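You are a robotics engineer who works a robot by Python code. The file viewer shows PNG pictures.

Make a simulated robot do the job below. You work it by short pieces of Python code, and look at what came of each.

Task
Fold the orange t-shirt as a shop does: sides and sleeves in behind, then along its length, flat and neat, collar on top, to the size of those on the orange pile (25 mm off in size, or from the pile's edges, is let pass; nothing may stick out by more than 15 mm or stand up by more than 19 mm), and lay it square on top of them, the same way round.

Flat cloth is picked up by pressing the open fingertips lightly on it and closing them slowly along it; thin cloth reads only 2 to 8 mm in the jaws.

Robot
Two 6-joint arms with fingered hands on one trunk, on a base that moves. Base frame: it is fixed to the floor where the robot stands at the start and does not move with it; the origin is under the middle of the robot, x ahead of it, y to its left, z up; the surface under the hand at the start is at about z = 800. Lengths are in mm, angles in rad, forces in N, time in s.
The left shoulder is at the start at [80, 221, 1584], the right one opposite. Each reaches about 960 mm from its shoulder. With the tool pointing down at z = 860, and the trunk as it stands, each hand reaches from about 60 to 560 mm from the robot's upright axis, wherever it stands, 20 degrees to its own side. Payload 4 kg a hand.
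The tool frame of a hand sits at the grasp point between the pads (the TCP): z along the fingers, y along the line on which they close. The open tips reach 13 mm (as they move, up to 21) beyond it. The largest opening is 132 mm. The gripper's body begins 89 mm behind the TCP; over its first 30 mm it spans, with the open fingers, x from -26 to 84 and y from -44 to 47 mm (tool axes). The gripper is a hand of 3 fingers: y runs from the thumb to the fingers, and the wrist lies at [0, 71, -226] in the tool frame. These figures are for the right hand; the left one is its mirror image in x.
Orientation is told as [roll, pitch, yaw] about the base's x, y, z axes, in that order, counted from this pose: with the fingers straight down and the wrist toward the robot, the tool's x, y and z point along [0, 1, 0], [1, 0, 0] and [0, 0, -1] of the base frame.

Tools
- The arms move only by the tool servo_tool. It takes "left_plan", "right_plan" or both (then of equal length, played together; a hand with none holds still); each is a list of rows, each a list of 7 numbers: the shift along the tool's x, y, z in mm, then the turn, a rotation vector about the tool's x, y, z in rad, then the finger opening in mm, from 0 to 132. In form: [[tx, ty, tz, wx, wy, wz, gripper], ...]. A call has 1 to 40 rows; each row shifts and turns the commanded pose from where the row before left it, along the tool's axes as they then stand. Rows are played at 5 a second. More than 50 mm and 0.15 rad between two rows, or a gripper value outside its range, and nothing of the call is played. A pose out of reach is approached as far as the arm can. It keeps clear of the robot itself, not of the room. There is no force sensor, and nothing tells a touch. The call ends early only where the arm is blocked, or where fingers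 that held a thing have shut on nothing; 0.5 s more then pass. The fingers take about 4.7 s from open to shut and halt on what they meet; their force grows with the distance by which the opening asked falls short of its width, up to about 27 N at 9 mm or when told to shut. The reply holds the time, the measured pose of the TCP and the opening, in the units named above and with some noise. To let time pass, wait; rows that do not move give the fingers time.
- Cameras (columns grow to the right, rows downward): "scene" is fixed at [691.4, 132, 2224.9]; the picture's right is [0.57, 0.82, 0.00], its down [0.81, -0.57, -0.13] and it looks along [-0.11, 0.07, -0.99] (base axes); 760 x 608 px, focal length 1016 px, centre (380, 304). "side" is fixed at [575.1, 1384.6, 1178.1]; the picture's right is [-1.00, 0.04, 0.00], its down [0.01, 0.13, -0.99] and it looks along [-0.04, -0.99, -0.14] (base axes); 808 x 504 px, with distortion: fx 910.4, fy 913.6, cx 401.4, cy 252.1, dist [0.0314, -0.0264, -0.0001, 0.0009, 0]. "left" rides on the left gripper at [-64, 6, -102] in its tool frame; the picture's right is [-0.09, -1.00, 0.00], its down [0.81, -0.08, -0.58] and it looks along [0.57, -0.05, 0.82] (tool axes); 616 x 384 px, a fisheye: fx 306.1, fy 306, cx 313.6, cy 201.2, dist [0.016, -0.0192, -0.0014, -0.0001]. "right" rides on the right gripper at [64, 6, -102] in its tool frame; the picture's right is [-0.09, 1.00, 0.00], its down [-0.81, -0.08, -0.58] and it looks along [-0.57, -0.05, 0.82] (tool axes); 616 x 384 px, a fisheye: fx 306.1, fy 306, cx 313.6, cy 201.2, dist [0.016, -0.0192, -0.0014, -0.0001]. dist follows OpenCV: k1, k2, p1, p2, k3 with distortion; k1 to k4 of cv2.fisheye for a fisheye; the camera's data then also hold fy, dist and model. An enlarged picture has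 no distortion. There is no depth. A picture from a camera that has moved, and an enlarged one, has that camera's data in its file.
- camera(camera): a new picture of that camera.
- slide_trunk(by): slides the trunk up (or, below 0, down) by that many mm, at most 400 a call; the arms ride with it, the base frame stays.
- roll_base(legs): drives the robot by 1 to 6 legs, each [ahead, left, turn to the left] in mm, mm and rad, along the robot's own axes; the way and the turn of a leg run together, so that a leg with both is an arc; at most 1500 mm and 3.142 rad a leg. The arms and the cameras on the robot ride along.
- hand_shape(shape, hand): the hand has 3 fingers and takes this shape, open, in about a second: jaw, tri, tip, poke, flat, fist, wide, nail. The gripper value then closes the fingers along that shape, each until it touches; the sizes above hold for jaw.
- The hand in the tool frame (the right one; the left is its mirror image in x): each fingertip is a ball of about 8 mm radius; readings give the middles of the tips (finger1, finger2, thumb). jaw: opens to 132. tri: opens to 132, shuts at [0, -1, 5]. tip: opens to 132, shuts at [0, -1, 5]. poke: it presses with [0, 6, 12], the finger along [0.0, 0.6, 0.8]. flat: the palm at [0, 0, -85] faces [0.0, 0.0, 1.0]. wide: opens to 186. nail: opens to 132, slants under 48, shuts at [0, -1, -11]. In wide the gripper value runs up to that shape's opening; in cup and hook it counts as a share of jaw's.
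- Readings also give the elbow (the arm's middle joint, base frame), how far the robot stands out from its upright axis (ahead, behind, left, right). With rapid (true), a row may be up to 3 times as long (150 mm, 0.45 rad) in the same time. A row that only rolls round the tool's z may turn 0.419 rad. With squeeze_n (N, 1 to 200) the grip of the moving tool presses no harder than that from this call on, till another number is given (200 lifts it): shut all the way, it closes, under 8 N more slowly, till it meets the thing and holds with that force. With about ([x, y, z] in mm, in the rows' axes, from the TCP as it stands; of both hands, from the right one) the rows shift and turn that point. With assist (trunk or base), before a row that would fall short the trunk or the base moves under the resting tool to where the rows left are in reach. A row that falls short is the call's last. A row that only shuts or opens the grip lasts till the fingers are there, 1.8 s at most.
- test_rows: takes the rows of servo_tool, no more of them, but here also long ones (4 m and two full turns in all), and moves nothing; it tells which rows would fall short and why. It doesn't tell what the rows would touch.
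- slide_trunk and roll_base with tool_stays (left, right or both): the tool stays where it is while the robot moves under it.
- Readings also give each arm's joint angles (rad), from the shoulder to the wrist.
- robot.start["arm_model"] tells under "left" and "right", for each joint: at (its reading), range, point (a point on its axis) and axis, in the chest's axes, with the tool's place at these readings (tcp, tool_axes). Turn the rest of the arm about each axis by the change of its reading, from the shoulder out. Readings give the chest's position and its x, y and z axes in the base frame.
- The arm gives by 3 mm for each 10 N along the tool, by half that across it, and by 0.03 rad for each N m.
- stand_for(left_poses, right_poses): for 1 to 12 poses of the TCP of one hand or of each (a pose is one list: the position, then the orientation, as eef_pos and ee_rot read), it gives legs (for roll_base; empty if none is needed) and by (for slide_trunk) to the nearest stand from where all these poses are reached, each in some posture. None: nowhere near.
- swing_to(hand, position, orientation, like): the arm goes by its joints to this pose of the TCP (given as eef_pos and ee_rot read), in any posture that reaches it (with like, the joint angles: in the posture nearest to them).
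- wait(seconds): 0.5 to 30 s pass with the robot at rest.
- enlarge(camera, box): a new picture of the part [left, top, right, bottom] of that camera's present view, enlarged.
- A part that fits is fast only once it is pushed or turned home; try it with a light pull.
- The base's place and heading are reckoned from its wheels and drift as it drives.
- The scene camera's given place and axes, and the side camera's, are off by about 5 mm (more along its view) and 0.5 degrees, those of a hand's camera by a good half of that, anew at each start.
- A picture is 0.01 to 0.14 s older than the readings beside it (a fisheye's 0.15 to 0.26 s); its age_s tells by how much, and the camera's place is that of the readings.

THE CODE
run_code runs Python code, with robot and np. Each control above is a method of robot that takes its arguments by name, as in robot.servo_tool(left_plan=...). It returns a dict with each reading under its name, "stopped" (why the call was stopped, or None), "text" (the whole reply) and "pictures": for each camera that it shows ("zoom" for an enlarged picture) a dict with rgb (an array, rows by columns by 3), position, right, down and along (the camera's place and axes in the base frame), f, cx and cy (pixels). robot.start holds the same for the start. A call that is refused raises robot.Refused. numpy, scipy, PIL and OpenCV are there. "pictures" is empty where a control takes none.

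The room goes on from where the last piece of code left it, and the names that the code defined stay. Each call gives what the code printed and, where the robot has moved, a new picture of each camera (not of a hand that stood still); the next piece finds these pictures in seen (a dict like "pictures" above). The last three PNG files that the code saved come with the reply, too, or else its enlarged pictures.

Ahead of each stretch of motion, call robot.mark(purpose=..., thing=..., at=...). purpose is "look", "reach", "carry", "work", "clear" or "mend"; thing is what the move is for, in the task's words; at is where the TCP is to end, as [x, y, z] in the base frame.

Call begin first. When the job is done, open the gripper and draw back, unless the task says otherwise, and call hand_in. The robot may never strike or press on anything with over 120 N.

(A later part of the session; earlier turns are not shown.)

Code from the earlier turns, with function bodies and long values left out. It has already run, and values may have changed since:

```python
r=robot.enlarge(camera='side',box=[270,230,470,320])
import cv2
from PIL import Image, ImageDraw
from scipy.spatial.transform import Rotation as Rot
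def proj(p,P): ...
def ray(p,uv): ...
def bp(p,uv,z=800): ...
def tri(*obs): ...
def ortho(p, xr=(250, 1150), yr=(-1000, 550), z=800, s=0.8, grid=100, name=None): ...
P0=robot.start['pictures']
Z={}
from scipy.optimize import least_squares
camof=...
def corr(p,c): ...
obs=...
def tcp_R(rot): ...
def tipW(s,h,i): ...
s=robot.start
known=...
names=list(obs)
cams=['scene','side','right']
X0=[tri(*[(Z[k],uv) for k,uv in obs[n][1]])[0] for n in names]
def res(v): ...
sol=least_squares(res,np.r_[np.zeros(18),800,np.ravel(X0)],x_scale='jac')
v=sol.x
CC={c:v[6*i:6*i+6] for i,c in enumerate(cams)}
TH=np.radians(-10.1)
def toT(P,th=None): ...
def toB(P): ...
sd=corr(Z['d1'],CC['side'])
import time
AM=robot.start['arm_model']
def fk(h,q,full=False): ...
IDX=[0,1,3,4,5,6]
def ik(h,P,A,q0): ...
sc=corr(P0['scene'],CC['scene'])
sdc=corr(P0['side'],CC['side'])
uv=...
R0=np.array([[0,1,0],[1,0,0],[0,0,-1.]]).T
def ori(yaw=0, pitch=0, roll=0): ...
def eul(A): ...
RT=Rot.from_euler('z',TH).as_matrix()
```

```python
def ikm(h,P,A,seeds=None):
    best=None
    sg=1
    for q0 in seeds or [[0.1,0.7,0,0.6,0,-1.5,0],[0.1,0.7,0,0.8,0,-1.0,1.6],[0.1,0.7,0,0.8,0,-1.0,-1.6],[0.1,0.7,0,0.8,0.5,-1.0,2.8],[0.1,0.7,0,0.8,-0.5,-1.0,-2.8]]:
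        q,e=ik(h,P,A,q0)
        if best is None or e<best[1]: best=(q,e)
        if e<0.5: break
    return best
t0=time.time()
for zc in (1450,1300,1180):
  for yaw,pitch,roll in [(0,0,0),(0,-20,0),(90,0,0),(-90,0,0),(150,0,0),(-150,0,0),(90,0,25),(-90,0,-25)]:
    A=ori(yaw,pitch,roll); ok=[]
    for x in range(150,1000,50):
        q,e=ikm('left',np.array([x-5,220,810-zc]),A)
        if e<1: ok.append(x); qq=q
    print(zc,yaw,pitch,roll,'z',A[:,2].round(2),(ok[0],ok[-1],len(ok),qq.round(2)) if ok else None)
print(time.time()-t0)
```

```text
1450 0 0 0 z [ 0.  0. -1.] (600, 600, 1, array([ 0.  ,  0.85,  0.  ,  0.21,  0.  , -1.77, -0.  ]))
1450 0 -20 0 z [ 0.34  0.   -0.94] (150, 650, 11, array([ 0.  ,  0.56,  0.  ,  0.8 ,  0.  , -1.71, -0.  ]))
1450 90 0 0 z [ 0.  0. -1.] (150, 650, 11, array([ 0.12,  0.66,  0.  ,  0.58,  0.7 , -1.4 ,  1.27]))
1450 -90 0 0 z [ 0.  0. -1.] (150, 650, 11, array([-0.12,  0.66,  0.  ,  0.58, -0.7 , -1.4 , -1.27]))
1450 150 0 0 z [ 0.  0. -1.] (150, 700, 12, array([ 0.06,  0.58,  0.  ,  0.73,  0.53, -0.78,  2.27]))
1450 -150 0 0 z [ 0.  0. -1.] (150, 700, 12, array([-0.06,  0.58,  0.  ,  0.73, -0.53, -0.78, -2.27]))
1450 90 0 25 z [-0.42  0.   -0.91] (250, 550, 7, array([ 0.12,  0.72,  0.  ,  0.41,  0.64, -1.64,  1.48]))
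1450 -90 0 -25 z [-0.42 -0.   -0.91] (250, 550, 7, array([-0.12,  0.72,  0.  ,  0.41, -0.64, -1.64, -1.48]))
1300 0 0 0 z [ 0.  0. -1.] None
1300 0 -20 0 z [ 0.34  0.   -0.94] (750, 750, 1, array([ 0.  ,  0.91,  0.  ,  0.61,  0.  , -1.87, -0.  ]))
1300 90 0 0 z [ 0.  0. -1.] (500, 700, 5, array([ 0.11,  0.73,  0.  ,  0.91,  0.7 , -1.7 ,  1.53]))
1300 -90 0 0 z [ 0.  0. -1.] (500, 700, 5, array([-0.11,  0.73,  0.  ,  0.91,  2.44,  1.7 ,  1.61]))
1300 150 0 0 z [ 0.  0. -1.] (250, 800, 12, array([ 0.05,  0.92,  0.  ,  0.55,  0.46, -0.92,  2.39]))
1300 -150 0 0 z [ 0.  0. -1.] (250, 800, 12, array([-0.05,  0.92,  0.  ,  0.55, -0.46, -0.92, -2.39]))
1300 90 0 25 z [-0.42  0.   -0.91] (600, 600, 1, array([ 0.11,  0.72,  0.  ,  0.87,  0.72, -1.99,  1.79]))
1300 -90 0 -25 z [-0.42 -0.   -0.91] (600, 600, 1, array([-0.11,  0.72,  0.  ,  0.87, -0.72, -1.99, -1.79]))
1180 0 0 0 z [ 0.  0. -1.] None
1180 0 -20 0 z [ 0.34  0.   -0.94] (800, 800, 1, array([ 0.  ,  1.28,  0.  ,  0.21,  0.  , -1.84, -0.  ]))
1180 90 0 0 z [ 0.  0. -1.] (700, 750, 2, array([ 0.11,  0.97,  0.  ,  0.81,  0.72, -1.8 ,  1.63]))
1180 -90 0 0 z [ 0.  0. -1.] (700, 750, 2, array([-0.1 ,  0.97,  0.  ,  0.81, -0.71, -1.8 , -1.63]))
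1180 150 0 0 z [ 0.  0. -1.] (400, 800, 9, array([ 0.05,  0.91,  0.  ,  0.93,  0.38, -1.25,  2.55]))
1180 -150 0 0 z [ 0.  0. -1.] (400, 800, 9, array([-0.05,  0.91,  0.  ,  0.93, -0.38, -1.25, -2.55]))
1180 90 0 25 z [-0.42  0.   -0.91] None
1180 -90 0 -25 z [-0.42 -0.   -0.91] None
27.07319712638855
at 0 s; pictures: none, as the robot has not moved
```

```python
print('wall',toT(bp(sc,(665,522),0)).round(),toT(bp(sc,(759,479),0)).round())
print('table far edge',toT(bp(sd,(0,295),800)).round(),toT(bp(sd,(605,0),800)).round())
def Ry(d): return Rot.from_euler('y',d,degrees=True).as_matrix()
def Rx(d): return Rot.from_euler('x',d,degrees=True).as_matrix()
def Rz(d): return Rot.from_euler('z',d,degrees=True).as_matrix()
def chk(h,poses,ar,lr,zc,q0=None,hd=0,verbose=True):
    q=q0; out=[]
    for P,A in poses:
        Pc=Rz(-hd)@(np.array(P)-[ar,lr,0])-[5,1,zc]; Ac=Rz(-hd)@A
        if q is None: q,e=ikm(h,Pc,Ac)
        else: q,e=ik(h,Pc,Ac,q)
        el=fk(h,q,True)[2][3]+[5,1,zc]
        out.append((e,q,el))
        if verbose: print(h,np.round(P),'err %.1f'%e,q.round(2),'elbow',el.round())
    return out
def arc(a0,a1,l,yaw,t0,t1,n=6,k=0.75,z0=812,z1=830):
    o=[]
    for u in np.linspace(0,1,n+1):
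        th=np.pi*u
        o.append((np.array([(a0+a1)/2-(a1-a0)/2*np.cos(th),l,z0+(z1-z0)*u+k*abs(a1-a0)/2*np.sin(th)]),Ry(t0+(t1-t0)*u)@ori(yaw)))
    return o
for ar,zc in[(110,1400),(120,1420)]:
    print(ar,zc)
    chk('left',arc(328,765,226,170,0,20),ar,-30,zc,[0.3,-0.8,0,2,0.2,-0.6,2.5])
    chk('right',arc(455,640,-285,-170,0,20),ar,-30,zc,[0.3,-0.3,0,2,0.2,-0.6,2.5])
print('far')
for ar,zc in[(230,1300),(250,1350)]:
    print(ar,zc)
    chk('left',arc(1038,600,229,170,0,-30),ar,-30,zc,[0.3,0.8,0,0.6,0.2,-0.6,2.5])
    chk('right',arc(912,726,-285,-170,0,-30),ar,-30,zc,[0.3,0.8,0,0.6,0.2,-0.6,2.5])
```

```text
wall [1103.  723.    0.] [1107.  948.    0.]
table far edge [1083.  226.  800.] [1083. -658.  800.]
110 1400
left [328. 226. 812.] err 0.0 [ 0.61 -0.83  0.    2.27  0.58 -0.99  2.14] elbow [-125.   76. 1119.]
left [357. 226. 897.] err 0.0 [ 0.41 -0.73  0.    2.5   0.36 -1.24  2.54] elbow [-124.  133. 1096.]
left [437. 226. 960.] err 0.0 [ 0.23 -0.36  0.    2.51  0.23 -1.61  2.82] elbow [ -15.  199. 1036.]
left [546. 226. 985.] err 0.0 [ 0.14  0.02  0.    2.26  0.19 -1.78  2.92] elbow [ 125.  227. 1026.]
left [656. 226. 966.] err 0.0 [ 0.11  0.28  0.    1.84  0.16 -1.69  2.93] elbow [ 222.  236. 1052.]
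left [736. 226. 909.] err 0.0 [ 0.09  0.48  0.    1.38  0.15 -1.47  2.91] elbow [ 286.  239. 1085.]
left [765. 226. 830.] err 0.0 [ 0.08  0.62  0.    0.91  0.15 -1.2   2.88] elbow [ 328.  241. 1117.]
right [ 455. -285.  812.] err 0.0 [ 0.23 -0.49  0.    2.13  0.31 -1.01  2.65] elbow [ -59. -187. 1052.]
right [ 467. -285.  850.] err 0.0 [ 0.21 -0.42  0.    2.2   0.25 -1.2   2.74] elbow [ -34. -197. 1042.]
right [ 501. -285.  878.] err 0.0 [ 0.17 -0.27  0.    2.19  0.21 -1.37  2.82] elbow [  19. -210. 1028.]
right [ 548. -285.  890.] err 0.0 [ 0.14 -0.1   0.    2.07  0.18 -1.48  2.87] elbow [  83. -221. 1023.]
right [ 594. -285.  884.] err 0.0 [ 0.12  0.05  0.    1.89  0.16 -1.51  2.89] elbow [ 139. -228. 1028.]
right [ 628. -285.  862.] err 0.0 [ 0.11  0.16  0.    1.69  0.15 -1.47  2.89] elbow [ 179. -231. 1037.]
right [ 640. -285.  830.] err 0.0 [ 0.1   0.22  0.    1.52  0.15 -1.42  2.89] elbow [ 200. -233. 1043.]
120 1420
left [328. 226. 812.] err 0.0 [ 0.69 -0.84  0.    2.21  0.63 -0.98  2.02] elbow [-114.   59. 1141.]
left [357. 226. 897.] err 0.0 [ 0.44 -0.77  0.    2.45  0.39 -1.17  2.47] elbow [-130.  121. 1124.]
left [437. 226. 960.] err 0.0 [ 0.24 -0.43  0.    2.49  0.24 -1.53  2.79] elbow [ -36.  192. 1063.]
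left [546. 226. 985.] err 0.0 [ 0.15 -0.04  0.    2.25  0.19 -1.71  2.9 ] elbow [ 104.  224. 1044.]
left [656. 226. 966.] err 0.0 [ 0.11  0.24  0.    1.85  0.16 -1.64  2.92] elbow [ 206.  234. 1065.]
left [736. 226. 909.] err 0.0 [ 0.09  0.44  0.    1.38  0.15 -1.43  2.9 ] elbow [ 274.  238. 1098.]
left [765. 226. 830.] err 0.0 [ 0.08  0.59  0.    0.9   0.15 -1.16  2.87] elbow [ 320.  241. 1130.]
right [ 455. -285.  812.] err 0.0 [ 0.25 -0.52  0.    2.09  0.33 -0.95  2.61] elbow [ -66. -184. 1075.]
right [ 467. -285.  850.] err 0.0 [ 0.22 -0.45  0.    2.17  0.26 -1.13  2.71] elbow [ -45. -193. 1066.]
right [ 501. -285.  878.] err 0.0 [ 0.18 -0.31  0.    2.16  0.21 -1.31  2.8 ] elbow [   5. -207. 1051.]
right [ 548. -285.  890.] err 0.0 [ 0.15 -0.14  0.    2.05  0.18 -1.42  2.85] elbow [  67. -219. 1044.]
right [ 594. -285.  884.] err 0.0 [ 0.12  0.02  0.    1.88  0.17 -1.46  2.88] elbow [ 125. -226. 1046.]
right [ 628. -285.  862.] err 0.0 [ 0.11  0.13  0.    1.68  0.15 -1.43  2.88] elbow [ 166. -230. 1053.]
right [ 640. -285.  830.] err 0.0 [ 0.1   0.19  0.    1.5   0.15 -1.37  2.88] elbow [ 190. -232. 1060.]
far
230 1300
left [1038.  229.  812.] err 0.0 [ 0.08  0.93  0.    0.55  0.22 -0.81  2.79] elbow [ 402.  245. 1106.]
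left [1009.  229.  897.] err 0.0 [ 0.08  0.71  0.    1.18  0.19 -1.13  2.87] elbow [ 354.  244. 1043.]
left [928. 229. 960.] err 0.0 [ 0.1   0.51  0.    1.71  0.19 -1.37  2.9 ] elbow [297. 242. 993.]
left [819. 229. 985.] err 0.0 [ 0.13  0.27  0.    2.17  0.22 -1.5   2.91] elbow [215. 239. 949.]
left [710. 229. 966.] err 0.0 [ 0.19 -0.09  0.    2.5   0.28 -1.4   2.86] elbow [ 86. 222. 924.]
left [629. 229. 909.] err 3.9 [ 0.31 -0.51  0.    2.57  0.46 -1.02  2.61] elbow [-62. 175. 954.]
left [600. 229. 830.] err 0.0 [ 0.41 -0.72  0.    2.39  0.83 -0.69  2.15] elbow [-119.  134.  992.]
right [ 912. -285.  812.] err 0.0 [ 0.09  0.44  0.    1.41  0.18 -1.18  2.87] elbow [ 275. -238.  978.]
right [ 900. -285.  850.] err 0.0 [ 0.09  0.38  0.    1.6   0.19 -1.22  2.87] elbow [ 254. -237.  966.]
right [ 866. -285.  878.] err 0.0 [ 0.1   0.26  0.    1.83  0.2  -1.25  2.87] elbow [ 215. -235.  949.]
right [ 819. -285.  891.] err 0.0 [ 0.12  0.11  0.    2.05  0.22 -1.23  2.86] elbow [ 160. -230.  932.]
right [ 772. -285.  884.] err 0.0 [ 0.14 -0.07  0.    2.2   0.26 -1.12  2.81] elbow [  93. -223.  924.]
right [ 738. -285.  862.] err 0.0 [ 0.17 -0.24  0.    2.25  0.33 -0.92  2.72] elbow [  29. -212.  927.]
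right [ 726. -285.  830.] err 0.0 [ 0.19 -0.35  0.    2.19  0.46 -0.7   2.58] elbow [ -11. -203.  935.]
250 1350
left [1038.  229.  812.] err 0.0 [ 0.08  0.87  0.    0.52  0.25 -0.72  2.76] elbow [ 390.  245. 1138.]
left [1009.  229.  897.] err 0.0 [ 0.09  0.62  0.    1.19  0.2  -1.06  2.85] elbow [ 330.  242. 1069.]
left [928. 229. 960.] err 0.0 [ 0.1   0.4   0.    1.72  0.2  -1.28  2.88] elbow [ 262.  240. 1021.]
left [819. 229. 985.] err 0.0 [ 0.14  0.13  0.    2.17  0.23 -1.37  2.88] elbow [167. 233. 984.]
left [710. 229. 966.] err 0.0 [ 0.21 -0.24  0.    2.46  0.31 -1.22  2.79] elbow [ 28. 210. 977.]
left [629. 229. 909.] err 0.0 [ 0.35 -0.63  0.    2.48  0.57 -0.86  2.45] elbow [ -98.  156. 1025.]
left [600. 229. 830.] err 0.0 [ 0.48 -0.76  0.    2.26  1.07 -0.65  1.85] elbow [-123.  114. 1051.]
right [ 912. -285.  812.] err 0.0 [ 0.09  0.37  0.    1.38  0.19 -1.08  2.84] elbow [ 251. -236. 1014.]
right [ 900. -285.  850.] err 0.0 [ 0.1   0.29  0.    1.58  0.2  -1.12  2.85] elbow [ 224. -235. 1002.]
right [ 866. -285.  878.] err 0.0 [ 0.11  0.17  0.    1.81  0.21 -1.14  2.84] elbow [ 181. -232.  987.]
right [ 819. -285.  891.] err 0.0 [ 0.13  0.01  0.    2.01  0.24 -1.09  2.82] elbow [ 122. -226.  976.]
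right [ 772. -285.  884.] err 0.0 [ 0.15 -0.17  0.    2.14  0.3  -0.97  2.75] elbow [  54. -217.  974.]
right [ 738. -285.  862.] err 0.0 [ 0.18 -0.33  0.    2.17  0.4  -0.77  2.63] elbow [  -4. -205.  983.]
right [ 726. -285.  830.] err 0.0 [ 0.21 -0.42  0.    2.09  0.6  -0.56  2.41] elbow [ -34. -197.  992.]
at 0 s; pictures: none, as the robot has not moved
```

```python
from scipy.spatial.transform import Slerp
ST={'r':robot.start}
CMD={}
def meas(h,r=None):
    r=r or ST['r']; return np.array(r[h+'_eef_pos'],float),tcp_R(r[h+'_ee_rot'])
def sync(hs=('left','right')):
    for h in hs:
        g=CMD[h][2] if h in CMD else 132.
        CMD[h]=(*meas(h),g)
sync()
def rows_of(h,poses):
    P,A,g=CMD[h]; rows=[]
    for P1,A1,g1 in poses:
        rows.append([float(x) for x in np.r_[A.T@(P1-P),Rot.from_matrix(A.T@A1).as_rotvec(),g1]]); P,A=P1,A1
    return rows
def TB(P,A,g): return (toB(np.array(P,float)),RT@A,g)   # table-frame pose to base frame
def cmdT(h): P,A,g=CMD[h]; return toT(P),RT.T@A,g
def show(r=None):
    r=r or ST['r']
    print('t',r['t'],'stopped',r['stopped'],'base',r['robot x, y, heading'],'chest',r['chest position'])
    for h in('left','right'):
        P,A=meas(h,r); AT=RT.T@A
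        print(h,'T',toT(P).round(1),'cmd',cmdT(h)[0].round(1),'rpy',np.degrees(eul(AT)).round(1),'dA %.3f'%np.linalg.norm(Rot.from_matrix(A.T@CMD[h][1]).as_rotvec()),'g',r[h+'_gripper_width'],'tips',r[h+'_fingertips'],'q',r[h+'_joint angles'])
def go(L=None,R=None,test=False,**kw):
    a={}
    if L is not None: a['left_plan']=rows_of('left',L)
    if R is not None: a['right_plan']=rows_of('right',R)
    if test:
        print(robot.test_rows(**a)['text']); return
    r=robot.servo_tool(**a,**kw); ST['r']=r
    if L is not None: CMD['left']=L[-1]
    if R is not None: CMD['right']=R[-1]
    if r['stopped']: print(r['text'])
    show(r); return r
def sm(u): u=np.clip(u,0,1); return u*u*(3-2*u)
def ez(u,e=0.2):
    # trapezoid speed profile
    u=np.clip(u,0,1); k=1/(1-e)
    return np.where(u<e,k*u*u/(2*e),np.where(u>1-e,1-k*(1-u)**2/(2*e),k*(u-e/2)))
def chkB(h,poses):
    r=ST['r']; C=np.array(r['chest position']); CA=np.array(r['chest axes']).T; q=np.array(r[h+'_joint angles'])
    for i,(P,A,g) in enumerate(poses):
        q,e=ik(h,CA.T@(P-C),CA.T@A,q)
        if i%4==3 or e>1 or i==len(poses)-1: print(h,i,P.round(),'err %.1f'%e,q.round(2),'elbow',(fk(h,q,True)[2][3]+[5,1,C[2]]).round())
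N=26
def turnpath(h,Pend,yaw):
    P0_,A0,g=CMD[h]; o=[]
    for i in range(1,N+1):
        u=i/N; P=P0_+(np.array(Pend)-P0_)*np.array([sm(u),sm(u),sm((u-0.15)/0.85)])
        o.append((P,ori(yaw*float(ez(u))),132+(50-132)*min(1,u*1.3)))
    return o
L1=turnpath('left',[275,226,1095],170); R1=turnpath('right',[400,-285,1095],-170)
chkB('left',L1); chkB('right',R1)
go(L1,R1,test=True)
```

```text
left 2 [436. 580. 985.] err 8.6 [ 0.71  0.57  0.    0.87 -0.41 -2.01 -0.66] elbow [ 257.  374. 1289.]
left 3 [432. 570. 985.] err 19.8 [ 0.72  0.58  0.    0.82 -0.35 -2.01 -0.56] elbow [ 260.  377. 1292.]
left 4 [426. 558. 986.] err 32.7 [ 0.72  0.61  0.    0.75 -0.27 -2.01 -0.42] elbow [ 264.  383. 1298.]
left 5 [420. 544. 988.] err 46.3 [ 0.73  0.64  0.    0.66 -0.17 -2.01 -0.27] elbow [ 271.  390. 1307.]
left 6 [412. 528. 991.] err 60.1 [ 0.73  0.67  0.    0.59 -0.07 -2.01 -0.11] elbow [ 275.  395. 1313.]
left 7 [405. 510. 995.] err 74.7 [ 0.73  0.67  0.    0.57  0.03 -2.01  0.04] elbow [ 275.  396. 1314.]
left 8 [ 396.  492. 1000.] err 87.9 [ 0.72  0.32  0.    1.12  0.14 -2.01  0.23] elbow [ 197.  324. 1241.]
left 9 [ 387.  472. 1006.] err 90.5 [ 0.71  0.16  0.    1.39  0.26 -2.01  0.44] elbow [ 155.  284. 1220.]
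left 10 [ 378.  452. 1012.] err 86.3 [ 0.69  0.06  0.    1.55  0.37 -2.01  0.65] elbow [ 127.  259. 1212.]
left 11 [ 368.  431. 1019.] err 76.6 [ 0.68 -0.02  0.    1.69  0.47 -2.01  0.84] elbow [ 105.  240. 1209.]
left 12 [ 359.  410. 1026.] err 62.7 [ 0.68 -0.08  0.    1.8   0.55 -2.01  1.02] elbow [  87.  226. 1207.]
left 13 [ 349.  389. 1033.] err 45.6 [ 0.68 -0.13  0.    1.9   0.62 -2.01  1.19] elbow [  72.  213. 1207.]
left 14 [ 339.  368. 1040.] err 26.3 [ 0.68 -0.18  0.    1.99  0.68 -2.01  1.35] elbow [  59.  203. 1208.]
left 15 [ 330.  347. 1048.] err 5.6 [ 0.7  -0.22  0.    2.08  0.73 -2.01  1.49] elbow [  47.  193. 1210.]
left 19 [ 298.  276. 1075.] err 0.0 [ 0.55 -0.51  0.    2.37  0.64 -1.57  2.04] elbow [ -46.  144. 1237.]
left 23 [ 278.  232. 1092.] err 0.0 [ 0.21 -0.69  0.    2.51  0.3  -1.19  2.68] elbow [-123.  177. 1270.]
left 25 [ 275.  226. 1095.] err 0.0 [ 0.14 -0.71  0.    2.52  0.22 -1.15  2.81] elbow [-131.  191. 1273.]
right 2 [ 604. -299.  986.] err 3.6 [ 0.14  0.75  0.    0.55 -0.02 -2.01 -0.02] elbow [ 361. -262. 1336.]
right 3 [ 598. -298.  986.] err 7.6 [ 0.16  0.74  0.    0.56  0.04 -2.01  0.07] elbow [ 359. -265. 1334.]
right 4 [ 591. -298.  987.] err 12.7 [ 0.17  0.73  0.    0.58  0.12 -2.01  0.18] elbow [ 355. -268. 1330.]
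right 5 [ 583. -297.  989.] err 18.8 [ 0.19  0.7   0.    0.63  0.21 -2.01  0.32] elbow [ 346. -272. 1321.]
right 6 [ 574. -297.  992.] err 24.9 [ 0.21  0.64  0.    0.72  0.3  -2.01  0.47] elbow [ 330. -273. 1307.]
right 7 [ 564. -296.  996.] err 29.1 [ 0.22  0.56  0.    0.88  0.39 -2.01  0.63] elbow [ 305. -271. 1286.]
right 8 [ 553. -295. 1001.] err 28.9 [ 0.24  0.46  0.    1.06  0.47 -2.01  0.79] elbow [ 275. -267. 1264.]
right 9 [ 542. -295. 1006.] err 24.0 [ 0.25  0.37  0.    1.22  0.55 -2.01  0.95] elbow [ 248. -264. 1249.]
right 10 [ 530. -294. 1013.] err 15.5 [ 0.27  0.31  0.    1.35  0.61 -2.01  1.1 ] elbow [ 225. -261. 1238.]
right 11 [ 518. -293. 1019.] err 4.5 [ 0.3   0.25  0.    1.46  0.66 -2.01  1.25] elbow [ 206. -259. 1231.]
right 15 [ 470. -290. 1048.] err 0.0 [ 0.35  0.04  0.    1.83  0.72 -1.8   1.75] elbow [ 130. -239. 1211.]
right 19 [ 429. -287. 1075.] err 0.0 [ 0.36 -0.15  0.    2.11  0.58 -1.55  2.23] elbow [  64. -214. 1207.]
right 23 [ 404. -285. 1092.] err 0.0 [ 0.31 -0.26  0.    2.26  0.34 -1.38  2.65] elbow [  24. -203. 1212.]
right 25 [ 400. -285. 1095.] err 0.0 [ 0.3  -0.27  0.    2.28  0.3  -1.37  2.71] elbow [  19. -202. 1212.]
left hand would fall short: row 3, 4, 5, 6, 7, 8, 9, 10, 11, 12, 13, 14, 15, 16, 17, 18, 19, 20, 21, 23 (row 3: joint 5 at its end (1 is at the shoulder); short by 9.0 mm and 0.07 rad; another posture of the arm reaches the last pose; with assist the robot looks for a place from which the rows are in reach)
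right hand would fall short: row 3, 4, 5, 6, 7, 8, 9, 10, 11, 12, 13, 14, 15, 16, 17, 18 (row 3: joint 5 at its end (1 is at the shoulder); short by 6.0 mm and 0.07 rad; another posture of the arm reaches the last pose; with assist the robot looks for a place from which the rows are in reach)
left fingertips at the last pose, as now bent (base frame): [[203.0, 250.0, 1090.0], [199.0, 226.0, 1090.0], [347.0, 212.0, 1092.0]]
right fingertips at the last pose, as now bent (base frame): [[327.0, -311.0, 1091.0], [323.0, -287.0, 1091.0], [472.0, -273.0, 1092.0]]
at 0 s; pictures: scene, side
```

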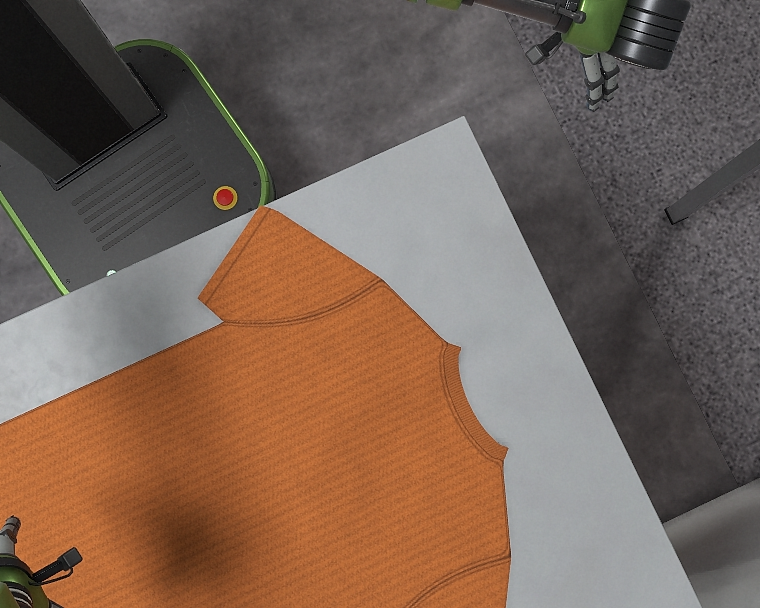

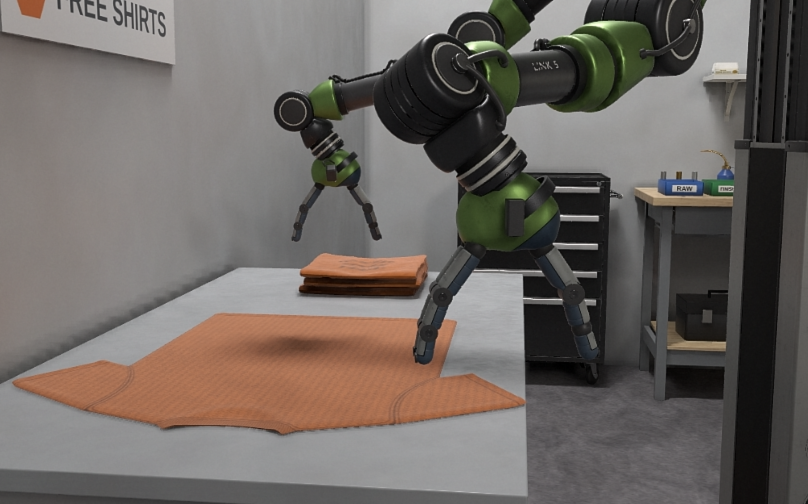

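```python
def chest(r=None):
    r=r or ST['r']; return np.array(r['chest position']),np.array(r['chest axes']).T
def fkW(h,q):
    C,CA=chest(); p,a=fk(h,q); return C+CA@p,CA@a
def orthon(A):
    U,_,V=np.linalg.svd(A); return U@V
def jpath(h,Pend,Aend,gend,N,qseed=None,lift=0,gspeed=1.3,e=0.2):
    C,CA=chest(); q0=np.array(ST['r'][h+'_joint angles']); P0_,A0,g0=CMD[h]
    q1,er=ik(h,CA.T@(Pend-C),CA.T@Aend,q0 if qseed is None else qseed)
    print(h,'goal q',q1.round(2),'err %.1f'%er)
    p0,a0=fkW(h,q0); dP=P0_-p0; dA=Rot.from_matrix(A0@a0.T).as_rotvec(); o=[]
    for i in range(1,N+1):
        u=float(ez(i/N,e)); p,a=fkW(h,q0+(q1-q0)*u)
        o.append((p+dP*(1-u)+[0,0,lift*np.sin(np.pi*u)],orthon(Rot.from_rotvec(dA*(1-u)).as_matrix()@a),g0+(gend-g0)*min(1,i/N*gspeed)))
    o[-1]=(np.array(Pend,float),Aend,gend)
    return o
def lims(h,poses):
    rw=np.array(rows_of(h,poses)); return np.linalg.norm(rw[:,:3],axis=1).max().round(1),np.linalg.norm(rw[:,3:6],axis=1).max().round(3),'zmin',min(p[0][2] for p in poses).round()
L1=jpath('left',np.array([275,222,1090.]),ori(168),50,30,[0.14,-0.7,0,2.5,0.2,-1.15,2.8])
R1=jpath('right',np.array([400,-285,1090.]),ori(-168),50,30,[0.3,-0.27,0,2.28,0.3,-1.37,2.7])
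print(lims('left',L1),lims('right',R1))
for i in range(3,30,4): print(i,L1[i][0].round(),np.degrees(eul(L1[i][1])).round(),R1[i][0].round(),np.degrees(eul(R1[i][1])).round())
go(L1,R1,test=True)
```

```text
left goal q [ 0.13 -0.71  0.    2.51  0.23 -1.14  2.78] err 0.0
right goal q [ 0.3  -0.28  0.    2.26  0.33 -1.37  2.66] err 0.0
(np.float64(29.0), np.float64(0.148), 'zmin', np.float64(961.0)) (np.float64(18.9), np.float64(0.132), 'zmin', np.float64(972.0))
3 [455. 589. 973.] [ 7. -5.  6.] [ 616. -314.  978.] [-5. -5. -8.]
7 [471. 568. 961.] [ 20. -22.  23.] [ 613. -351.  972.] [-11. -18. -30.]
11 [455. 527. 973.] [ 17. -41.  49.] [ 582. -378.  980.] [ -8. -30. -59.]
15 [409. 468. 991.] [ -6. -47.  92.] [ 531. -384.  995.] [  3. -33. -93.]
19 [ 352.  391. 1010.] [-21. -33. 129.] [ 475. -365. 1017.] [  11.  -25. -125.]
23 [ 303.  298. 1043.] [-15. -13. 153.] [ 427. -325. 1051.] [   9.  -11. -151.]
27 [ 278.  231. 1083.] [ -2.  -1. 166.] [ 403. -290. 1085.] [   1.   -1. -166.]
every row is in reach
left fingertips at the last pose, as now bent (base frame): [[204.0, 248.0, 1085.0], [199.0, 225.0, 1085.0], [347.0, 205.0, 1086.0]]
right fingertips at the last pose, as now bent (base frame): [[328.0, -313.0, 1086.0], [323.0, -290.0, 1086.0], [471.0, -270.0, 1087.0]]
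at 0 s; pictures: scene, side
```

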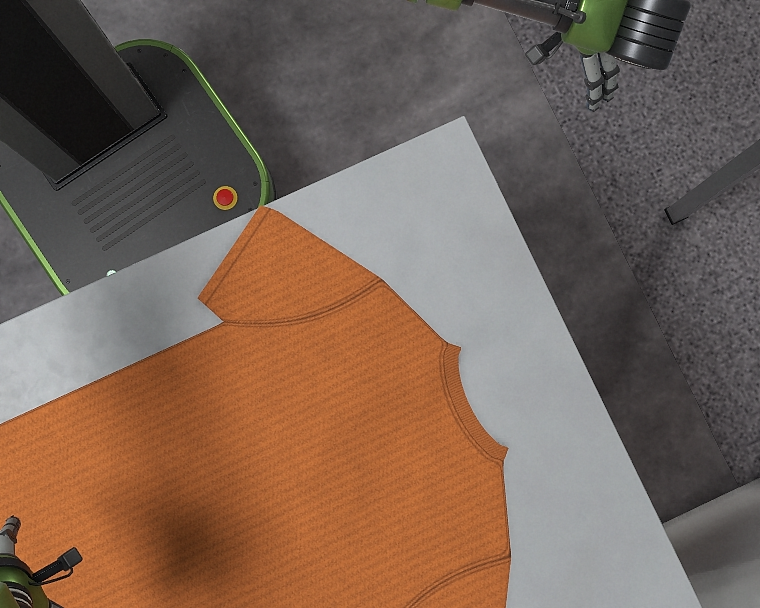

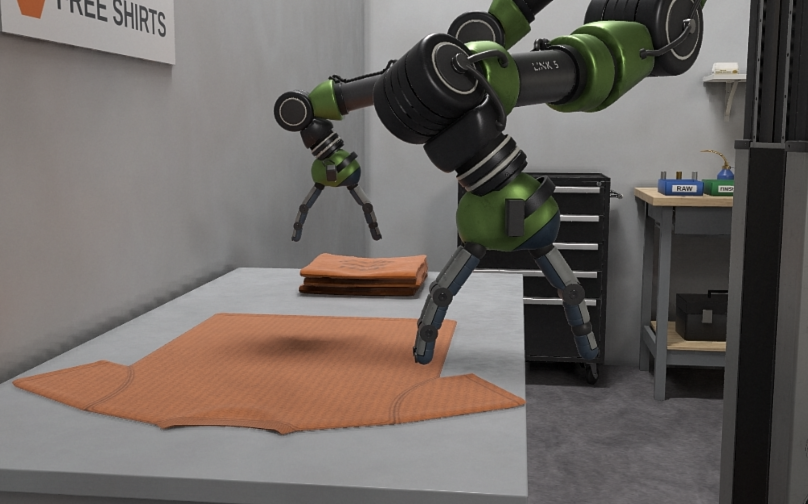

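```python
robot.mark(purpose='reach',thing='near side of the orange t-shirt',at=[float(x) for x in toB([335,226,815])])
t0=time.time()
r=go(L1[:8],R1[:8])
print(time.time()-t0)
PA=r['pictures']
pr=PA['right']
uv=proj(pr,toB(np.array([[540,-540,800],[830,-540,800],[540,-920,870],[830,-920,870.]])));print(uv)
```

```text
t 2.9 stopped None base [0.8, 0.8, 0.002] chest [4.2, 0.5, 1583.6]
left T [362.8 640.7 962.9] cmd [364.1 641.6 961.2] rpy [ 19.4 -21.9  32.9] dA 0.003 g 102.1 tips [[-11.7, 59.0, 4.9], [11.8, 58.7, 4.7], [0.0, -61.3, 3.4]] q [0.593, 0.293, 0.0, 1.25, -0.328, -1.817, -0.056]
right T [ 662.9 -238.6  972.5] cmd [ 664.7 -237.8  971.6] rpy [-10.8 -18.1 -19.8] dA 0.005 g 102.1 tips [[11.9, 60.2, 5.0], [-12.5, 60.0, 5.0], [0.1, -61.0, 3.9]] q [0.169, 0.517, 0.0, 0.962, -0.003, -1.89, 0.445]
2.586365222930908
Traceback (most recent call last):
  File "code12", line 6, in <module>
    pr=PA['right']
       ~~^^^^^^^^^
KeyError: 'right'
at 3 s; pictures: scene, right, left, side
```

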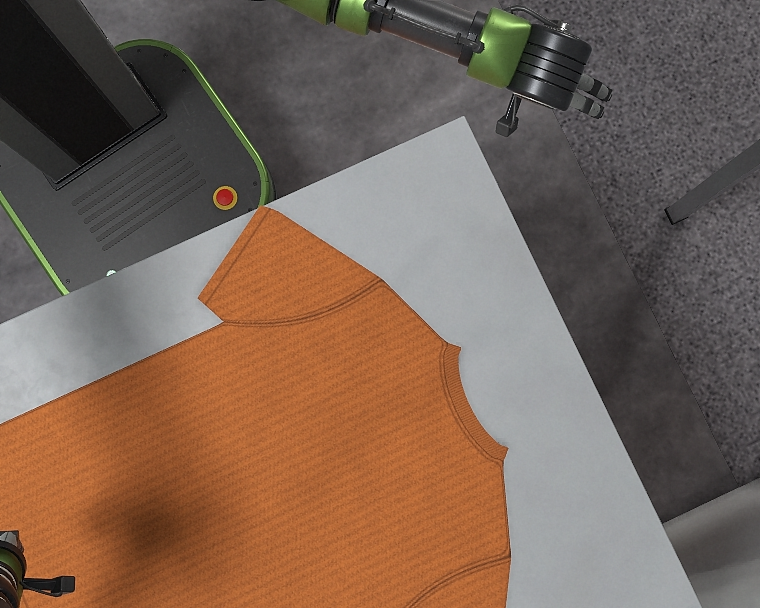

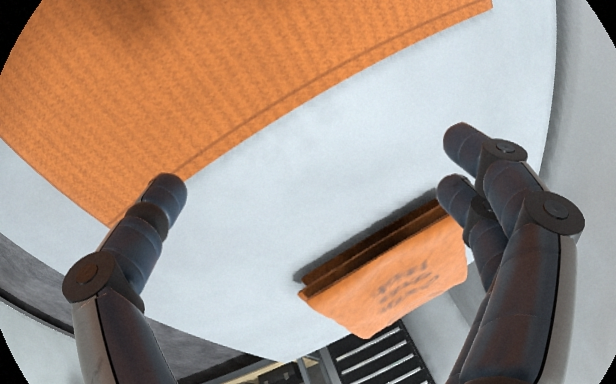

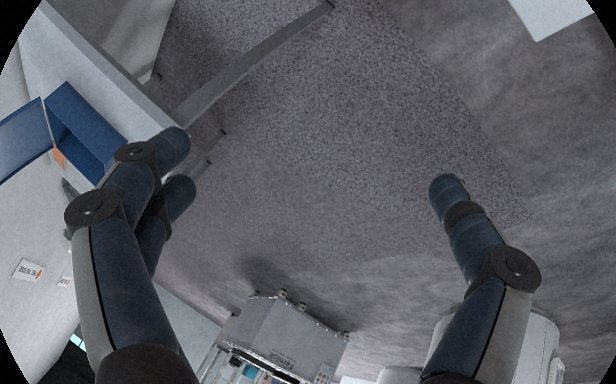

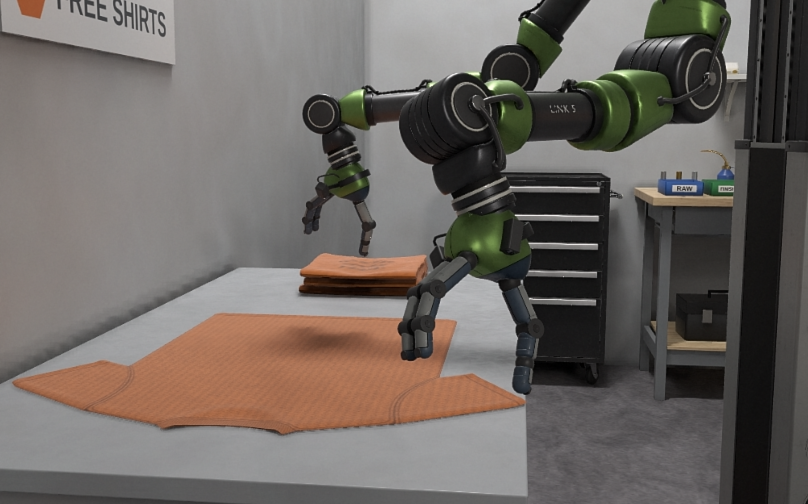

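```python
PA=dict(seen)
Z['pileR2']=robot.enlarge(camera='right',box=[280,160,480,360])['pictures']['zoom']
def orthoT(p,ar=(250,1150),lr=(-1000,550),z=800,s=0.8,grid=100,name=None,marks=()):
    W=int((lr[1]-lr[0])*s); H=int((ar[1]-ar[0])*s)
    Y,X=np.meshgrid(lr[1]-np.arange(W)/s, ar[1]-np.arange(H)/s)
    uv=proj(p,toB(np.stack([X,Y,np.full_like(X,z)],-1))).astype(np.float32)
    im=Image.fromarray(cv2.remap(p['rgb'],uv[...,0],uv[...,1],cv2.INTER_CUBIC)); d=ImageDraw.Draw(im,'RGBA')
    if grid:
        for x in range(int(np.ceil(ar[0]/grid))*grid,int(ar[1])+1,grid):
            d.line([(0,(ar[1]-x)*s),(W,(ar[1]-x)*s)],fill=(0,255,255,70)); d.text((2,(ar[1]-x)*s),str(x),fill=(0,60,255,255))
        for y in range(int(np.ceil(lr[0]/grid))*grid,int(lr[1])+1,grid):
            d.line([((lr[1]-y)*s,0),((lr[1]-y)*s,H)],fill=(0,255,255,70)); d.text(((lr[1]-y)*s+2,2),str(y),fill=(0,60,255,255))
    for a,l in marks:
        x,y=(lr[1]-l)*s,(ar[1]-a)*s; d.ellipse([x-3,y-3,x+3,y+3],fill=(255,0,255,255))
    if name: im.save(name)
    return im
Image.fromarray(Z['pileR2']['rgb']).save('a.png')
orthoT(Z['pileR2'],(480,900),(-980,-480),z=857,s=1.6,grid=50,name='b.png')
orthoT(PA['right'],(280,1120),(-700,-100),z=803,s=1,grid=50,name='c.png')
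```

```text
at 3 s; pictures: a.png, b.png, c.png
```

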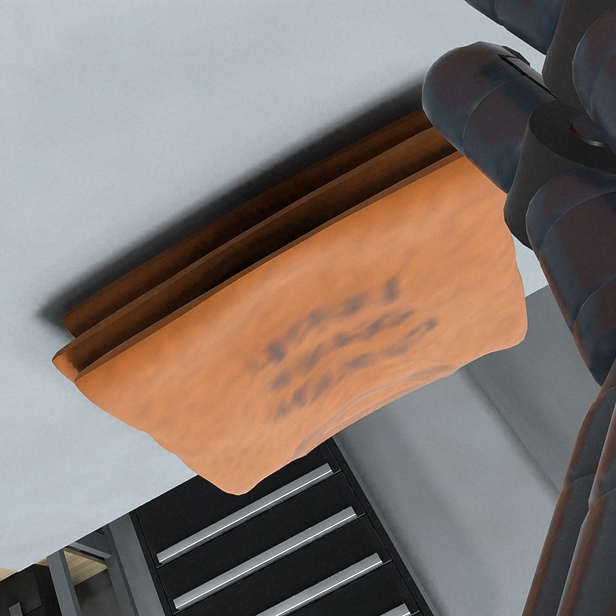

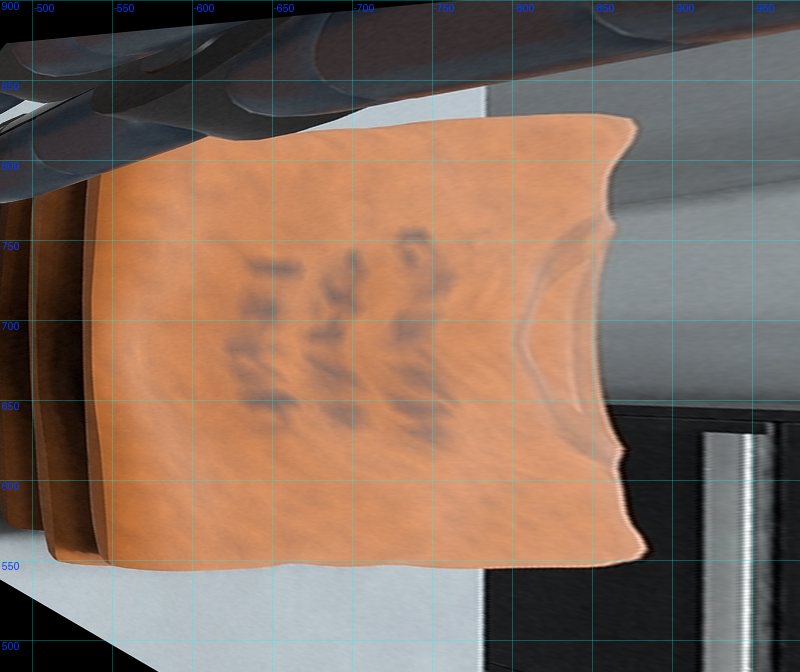

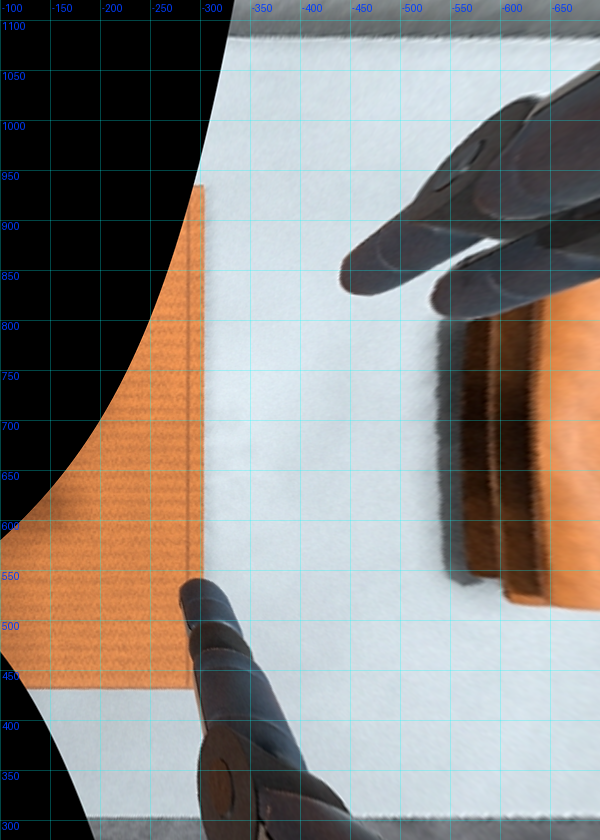

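```python
r=go(L1[8:],R1[8:])
```

```text
t 8.4 stopped None base [0.8, 0.8, 0.002] chest [0.7, -0.2, 1583.6]
left T [ 230.7  265.9 1090.2] cmd [ 231.8  266.8 1090. ] rpy [ -0.1   0.  178. ] dA 0.003 g 48.8 tips [[-11.8, 32.6, 6.0], [11.8, 32.6, 6.2], [0.1, -33.6, 3.4]] q [0.122, -0.714, 0.0, 2.513, 0.232, -1.138, 2.784]
right T [ 442.2 -211.7 1091.1] cmd [ 443.8 -210.4 1090. ] rpy [  -0.1   -0.3 -157.8] dA 0.006 g 50.3 tips [[12.5, 33.0, 5.6], [-12.6, 33.2, 5.4], [0.0, -33.8, 4.1]] q [0.309, -0.276, 0.0, 2.267, 0.33, -1.377, 2.662]
at 8 s; pictures: scene, right, left, side
```

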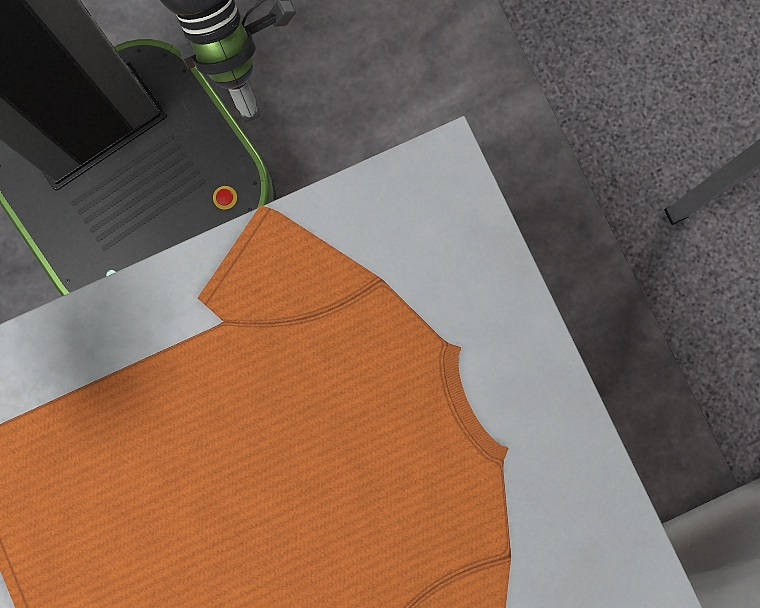

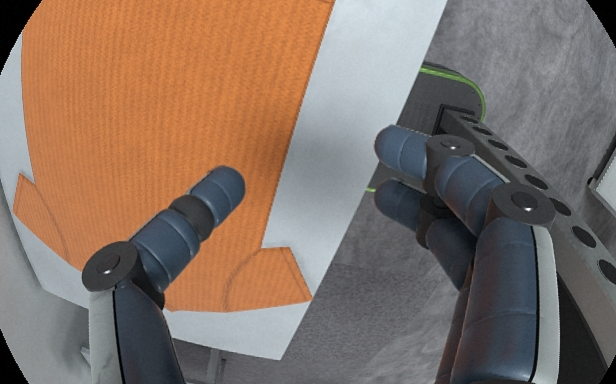

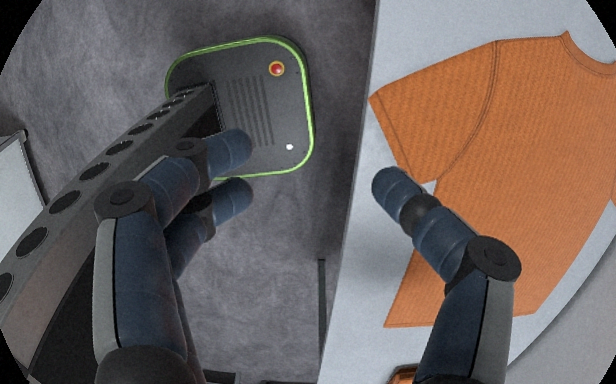

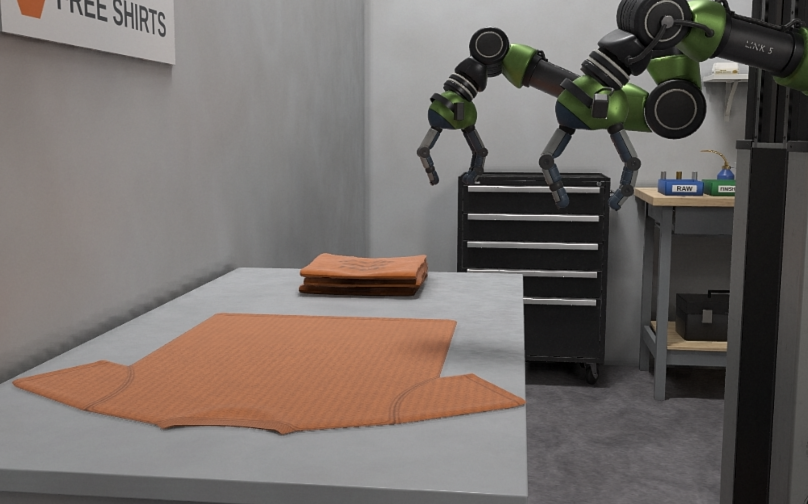

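```python
PB=dict(seen); pl=PB['left']; pr=PB['right']
print('leg foot',toT(bp(pl,(321,260),0)).round())
Z['under']=robot.enlarge(camera='left',box=[230,130,400,384])['pictures']['zoom']
Image.fromarray(Z['under']['rgb']).save('a.png')
X,e=tri((pl,(277,69)),(sc,(225,197))); print('button',X.round(),e)
zb=X[2]-20
print('base front',[bp(pl,uv,zb).round() for uv in[(311,100),(313,140),(270,38),(260,176)]],'col',[bp(pl,uv,zb).round() for uv in[(212,83),(221,130)]])
print('table far end',toT(bp(sdc,(523,273),800)).round(), toT(bp(sdc,(240,268),800)).round())
orthoT(pl,(250,1120),(-400,560),z=803,s=0.9,grid=50,name='b.png')
orthoT(pr,(250,1120),(-400,560),z=803,s=0.9,grid=50,name='c.png')
```

```text
leg foot [ 342. -902.    0.]
button [161. 139. 303.] [1.5915836582244638, 1.5915836582245506]
base front [array([244.,  25., 283.]), array([ 234., -109.,  283.]), array([151., 231., 283.]), array([  35., -220.,  283.])] col [array([-49., 127., 283.]), array([-58., -32., 283.])]
table far end [ 304. -969.  800.] [1078. -947.  800.]
at 8 s; pictures: a.png, b.png, c.png
```

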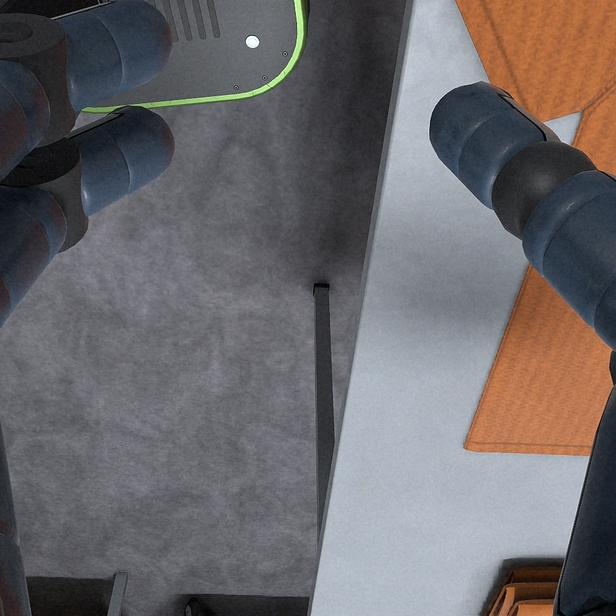

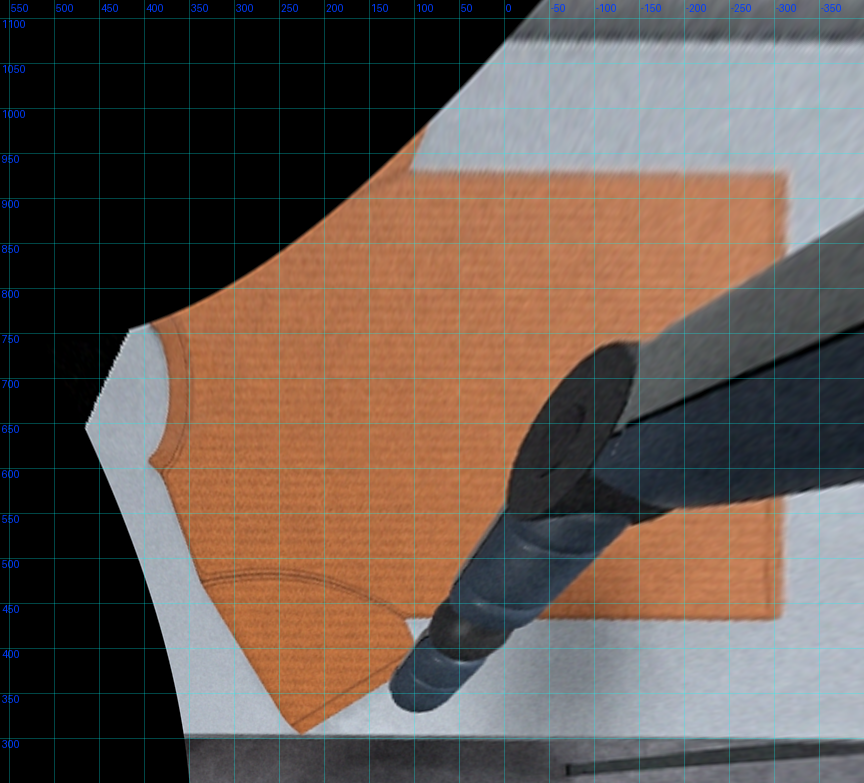

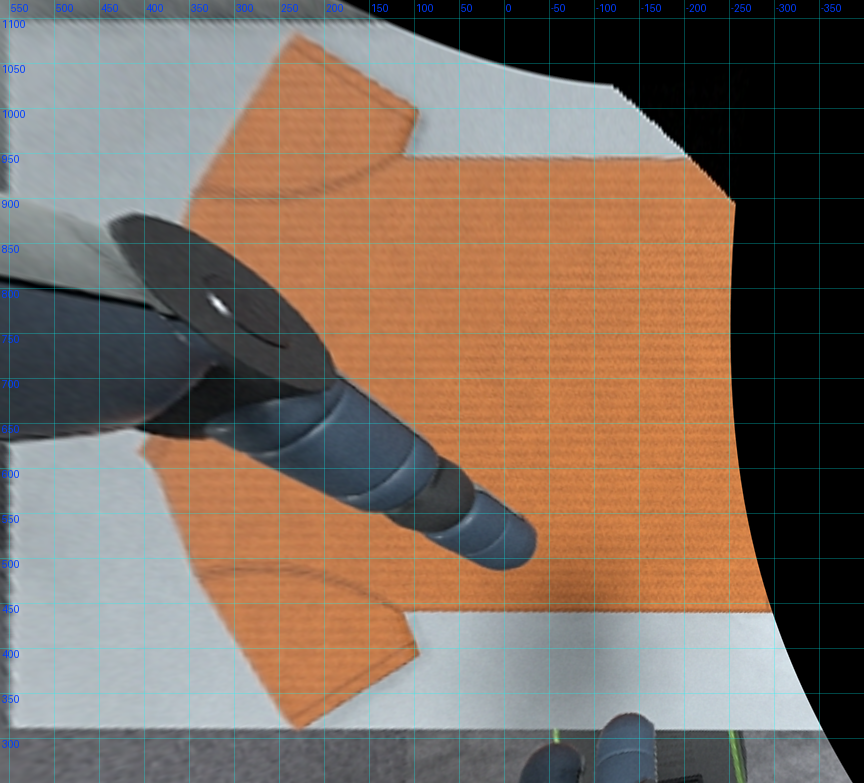

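```python
robot.mark(purpose='reach',thing='near side of the orange t-shirt',at=[float(x) for x in toB([335,226,815])])
r=robot.roll_base(legs=[[58,0,float(TH-0.002)]]); ST['r']=r; sync(); show()
r=robot.slide_trunk(by=-222); ST['r']=r; sync(); show()
```

```text
t 10.1 stopped None base [59.0, -5.8, -0.181] chest [63.5, -6.4, 1583.6]
left T [ 336.7  224.8 1089.4] cmd [ 336.7  224.8 1089.4] rpy [ -0.1  -0.1 167.6] dA 0.000 g 48.8 tips [[-11.8, 32.6, 6.0], [11.8, 32.6, 6.2], [0.1, -33.6, 3.4]] q [0.122, -0.714, 0.0, 2.513, 0.232, -1.138, 2.784]
right T [ 457.9 -283.7 1090.3] cmd [ 457.9 -283.7 1090.3] rpy [   0.    -0.3 -168.3] dA 0.000 g 50.3 tips [[12.5, 33.0, 5.6], [-12.6, 33.2, 5.4], [0.0, -33.8, 4.1]] q [0.312, -0.278, 0.0, 2.269, 0.332, -1.375, 2.658]
t 13.4 stopped None base [58.7, -5.7, -0.181] chest [59.2, -5.5, 1361.9]
left T [333.8 225.2 868.6] cmd [333.8 225.2 868.6] rpy [ -0.1   0.  167.6] dA 0.000 g 48.8 tips [[-11.8, 32.6, 6.0], [11.8, 32.6, 6.2], [0.1, -33.6, 3.4]] q [0.124, -0.714, 0.0, 2.513, 0.234, -1.14, 2.782]
right T [ 455.4 -283.4  869.9] cmd [ 455.4 -283.4  869.9] rpy [   0.    -0.1 -168.3] dA 0.000 g 50.3 tips [[12.5, 33.0, 5.6], [-12.6, 33.2, 5.4], [0.0, -33.8, 4.1]] q [0.311, -0.278, 0.0, 2.269, 0.332, -1.375, 2.66]
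at 13 s; pictures: scene, right, left, side
```

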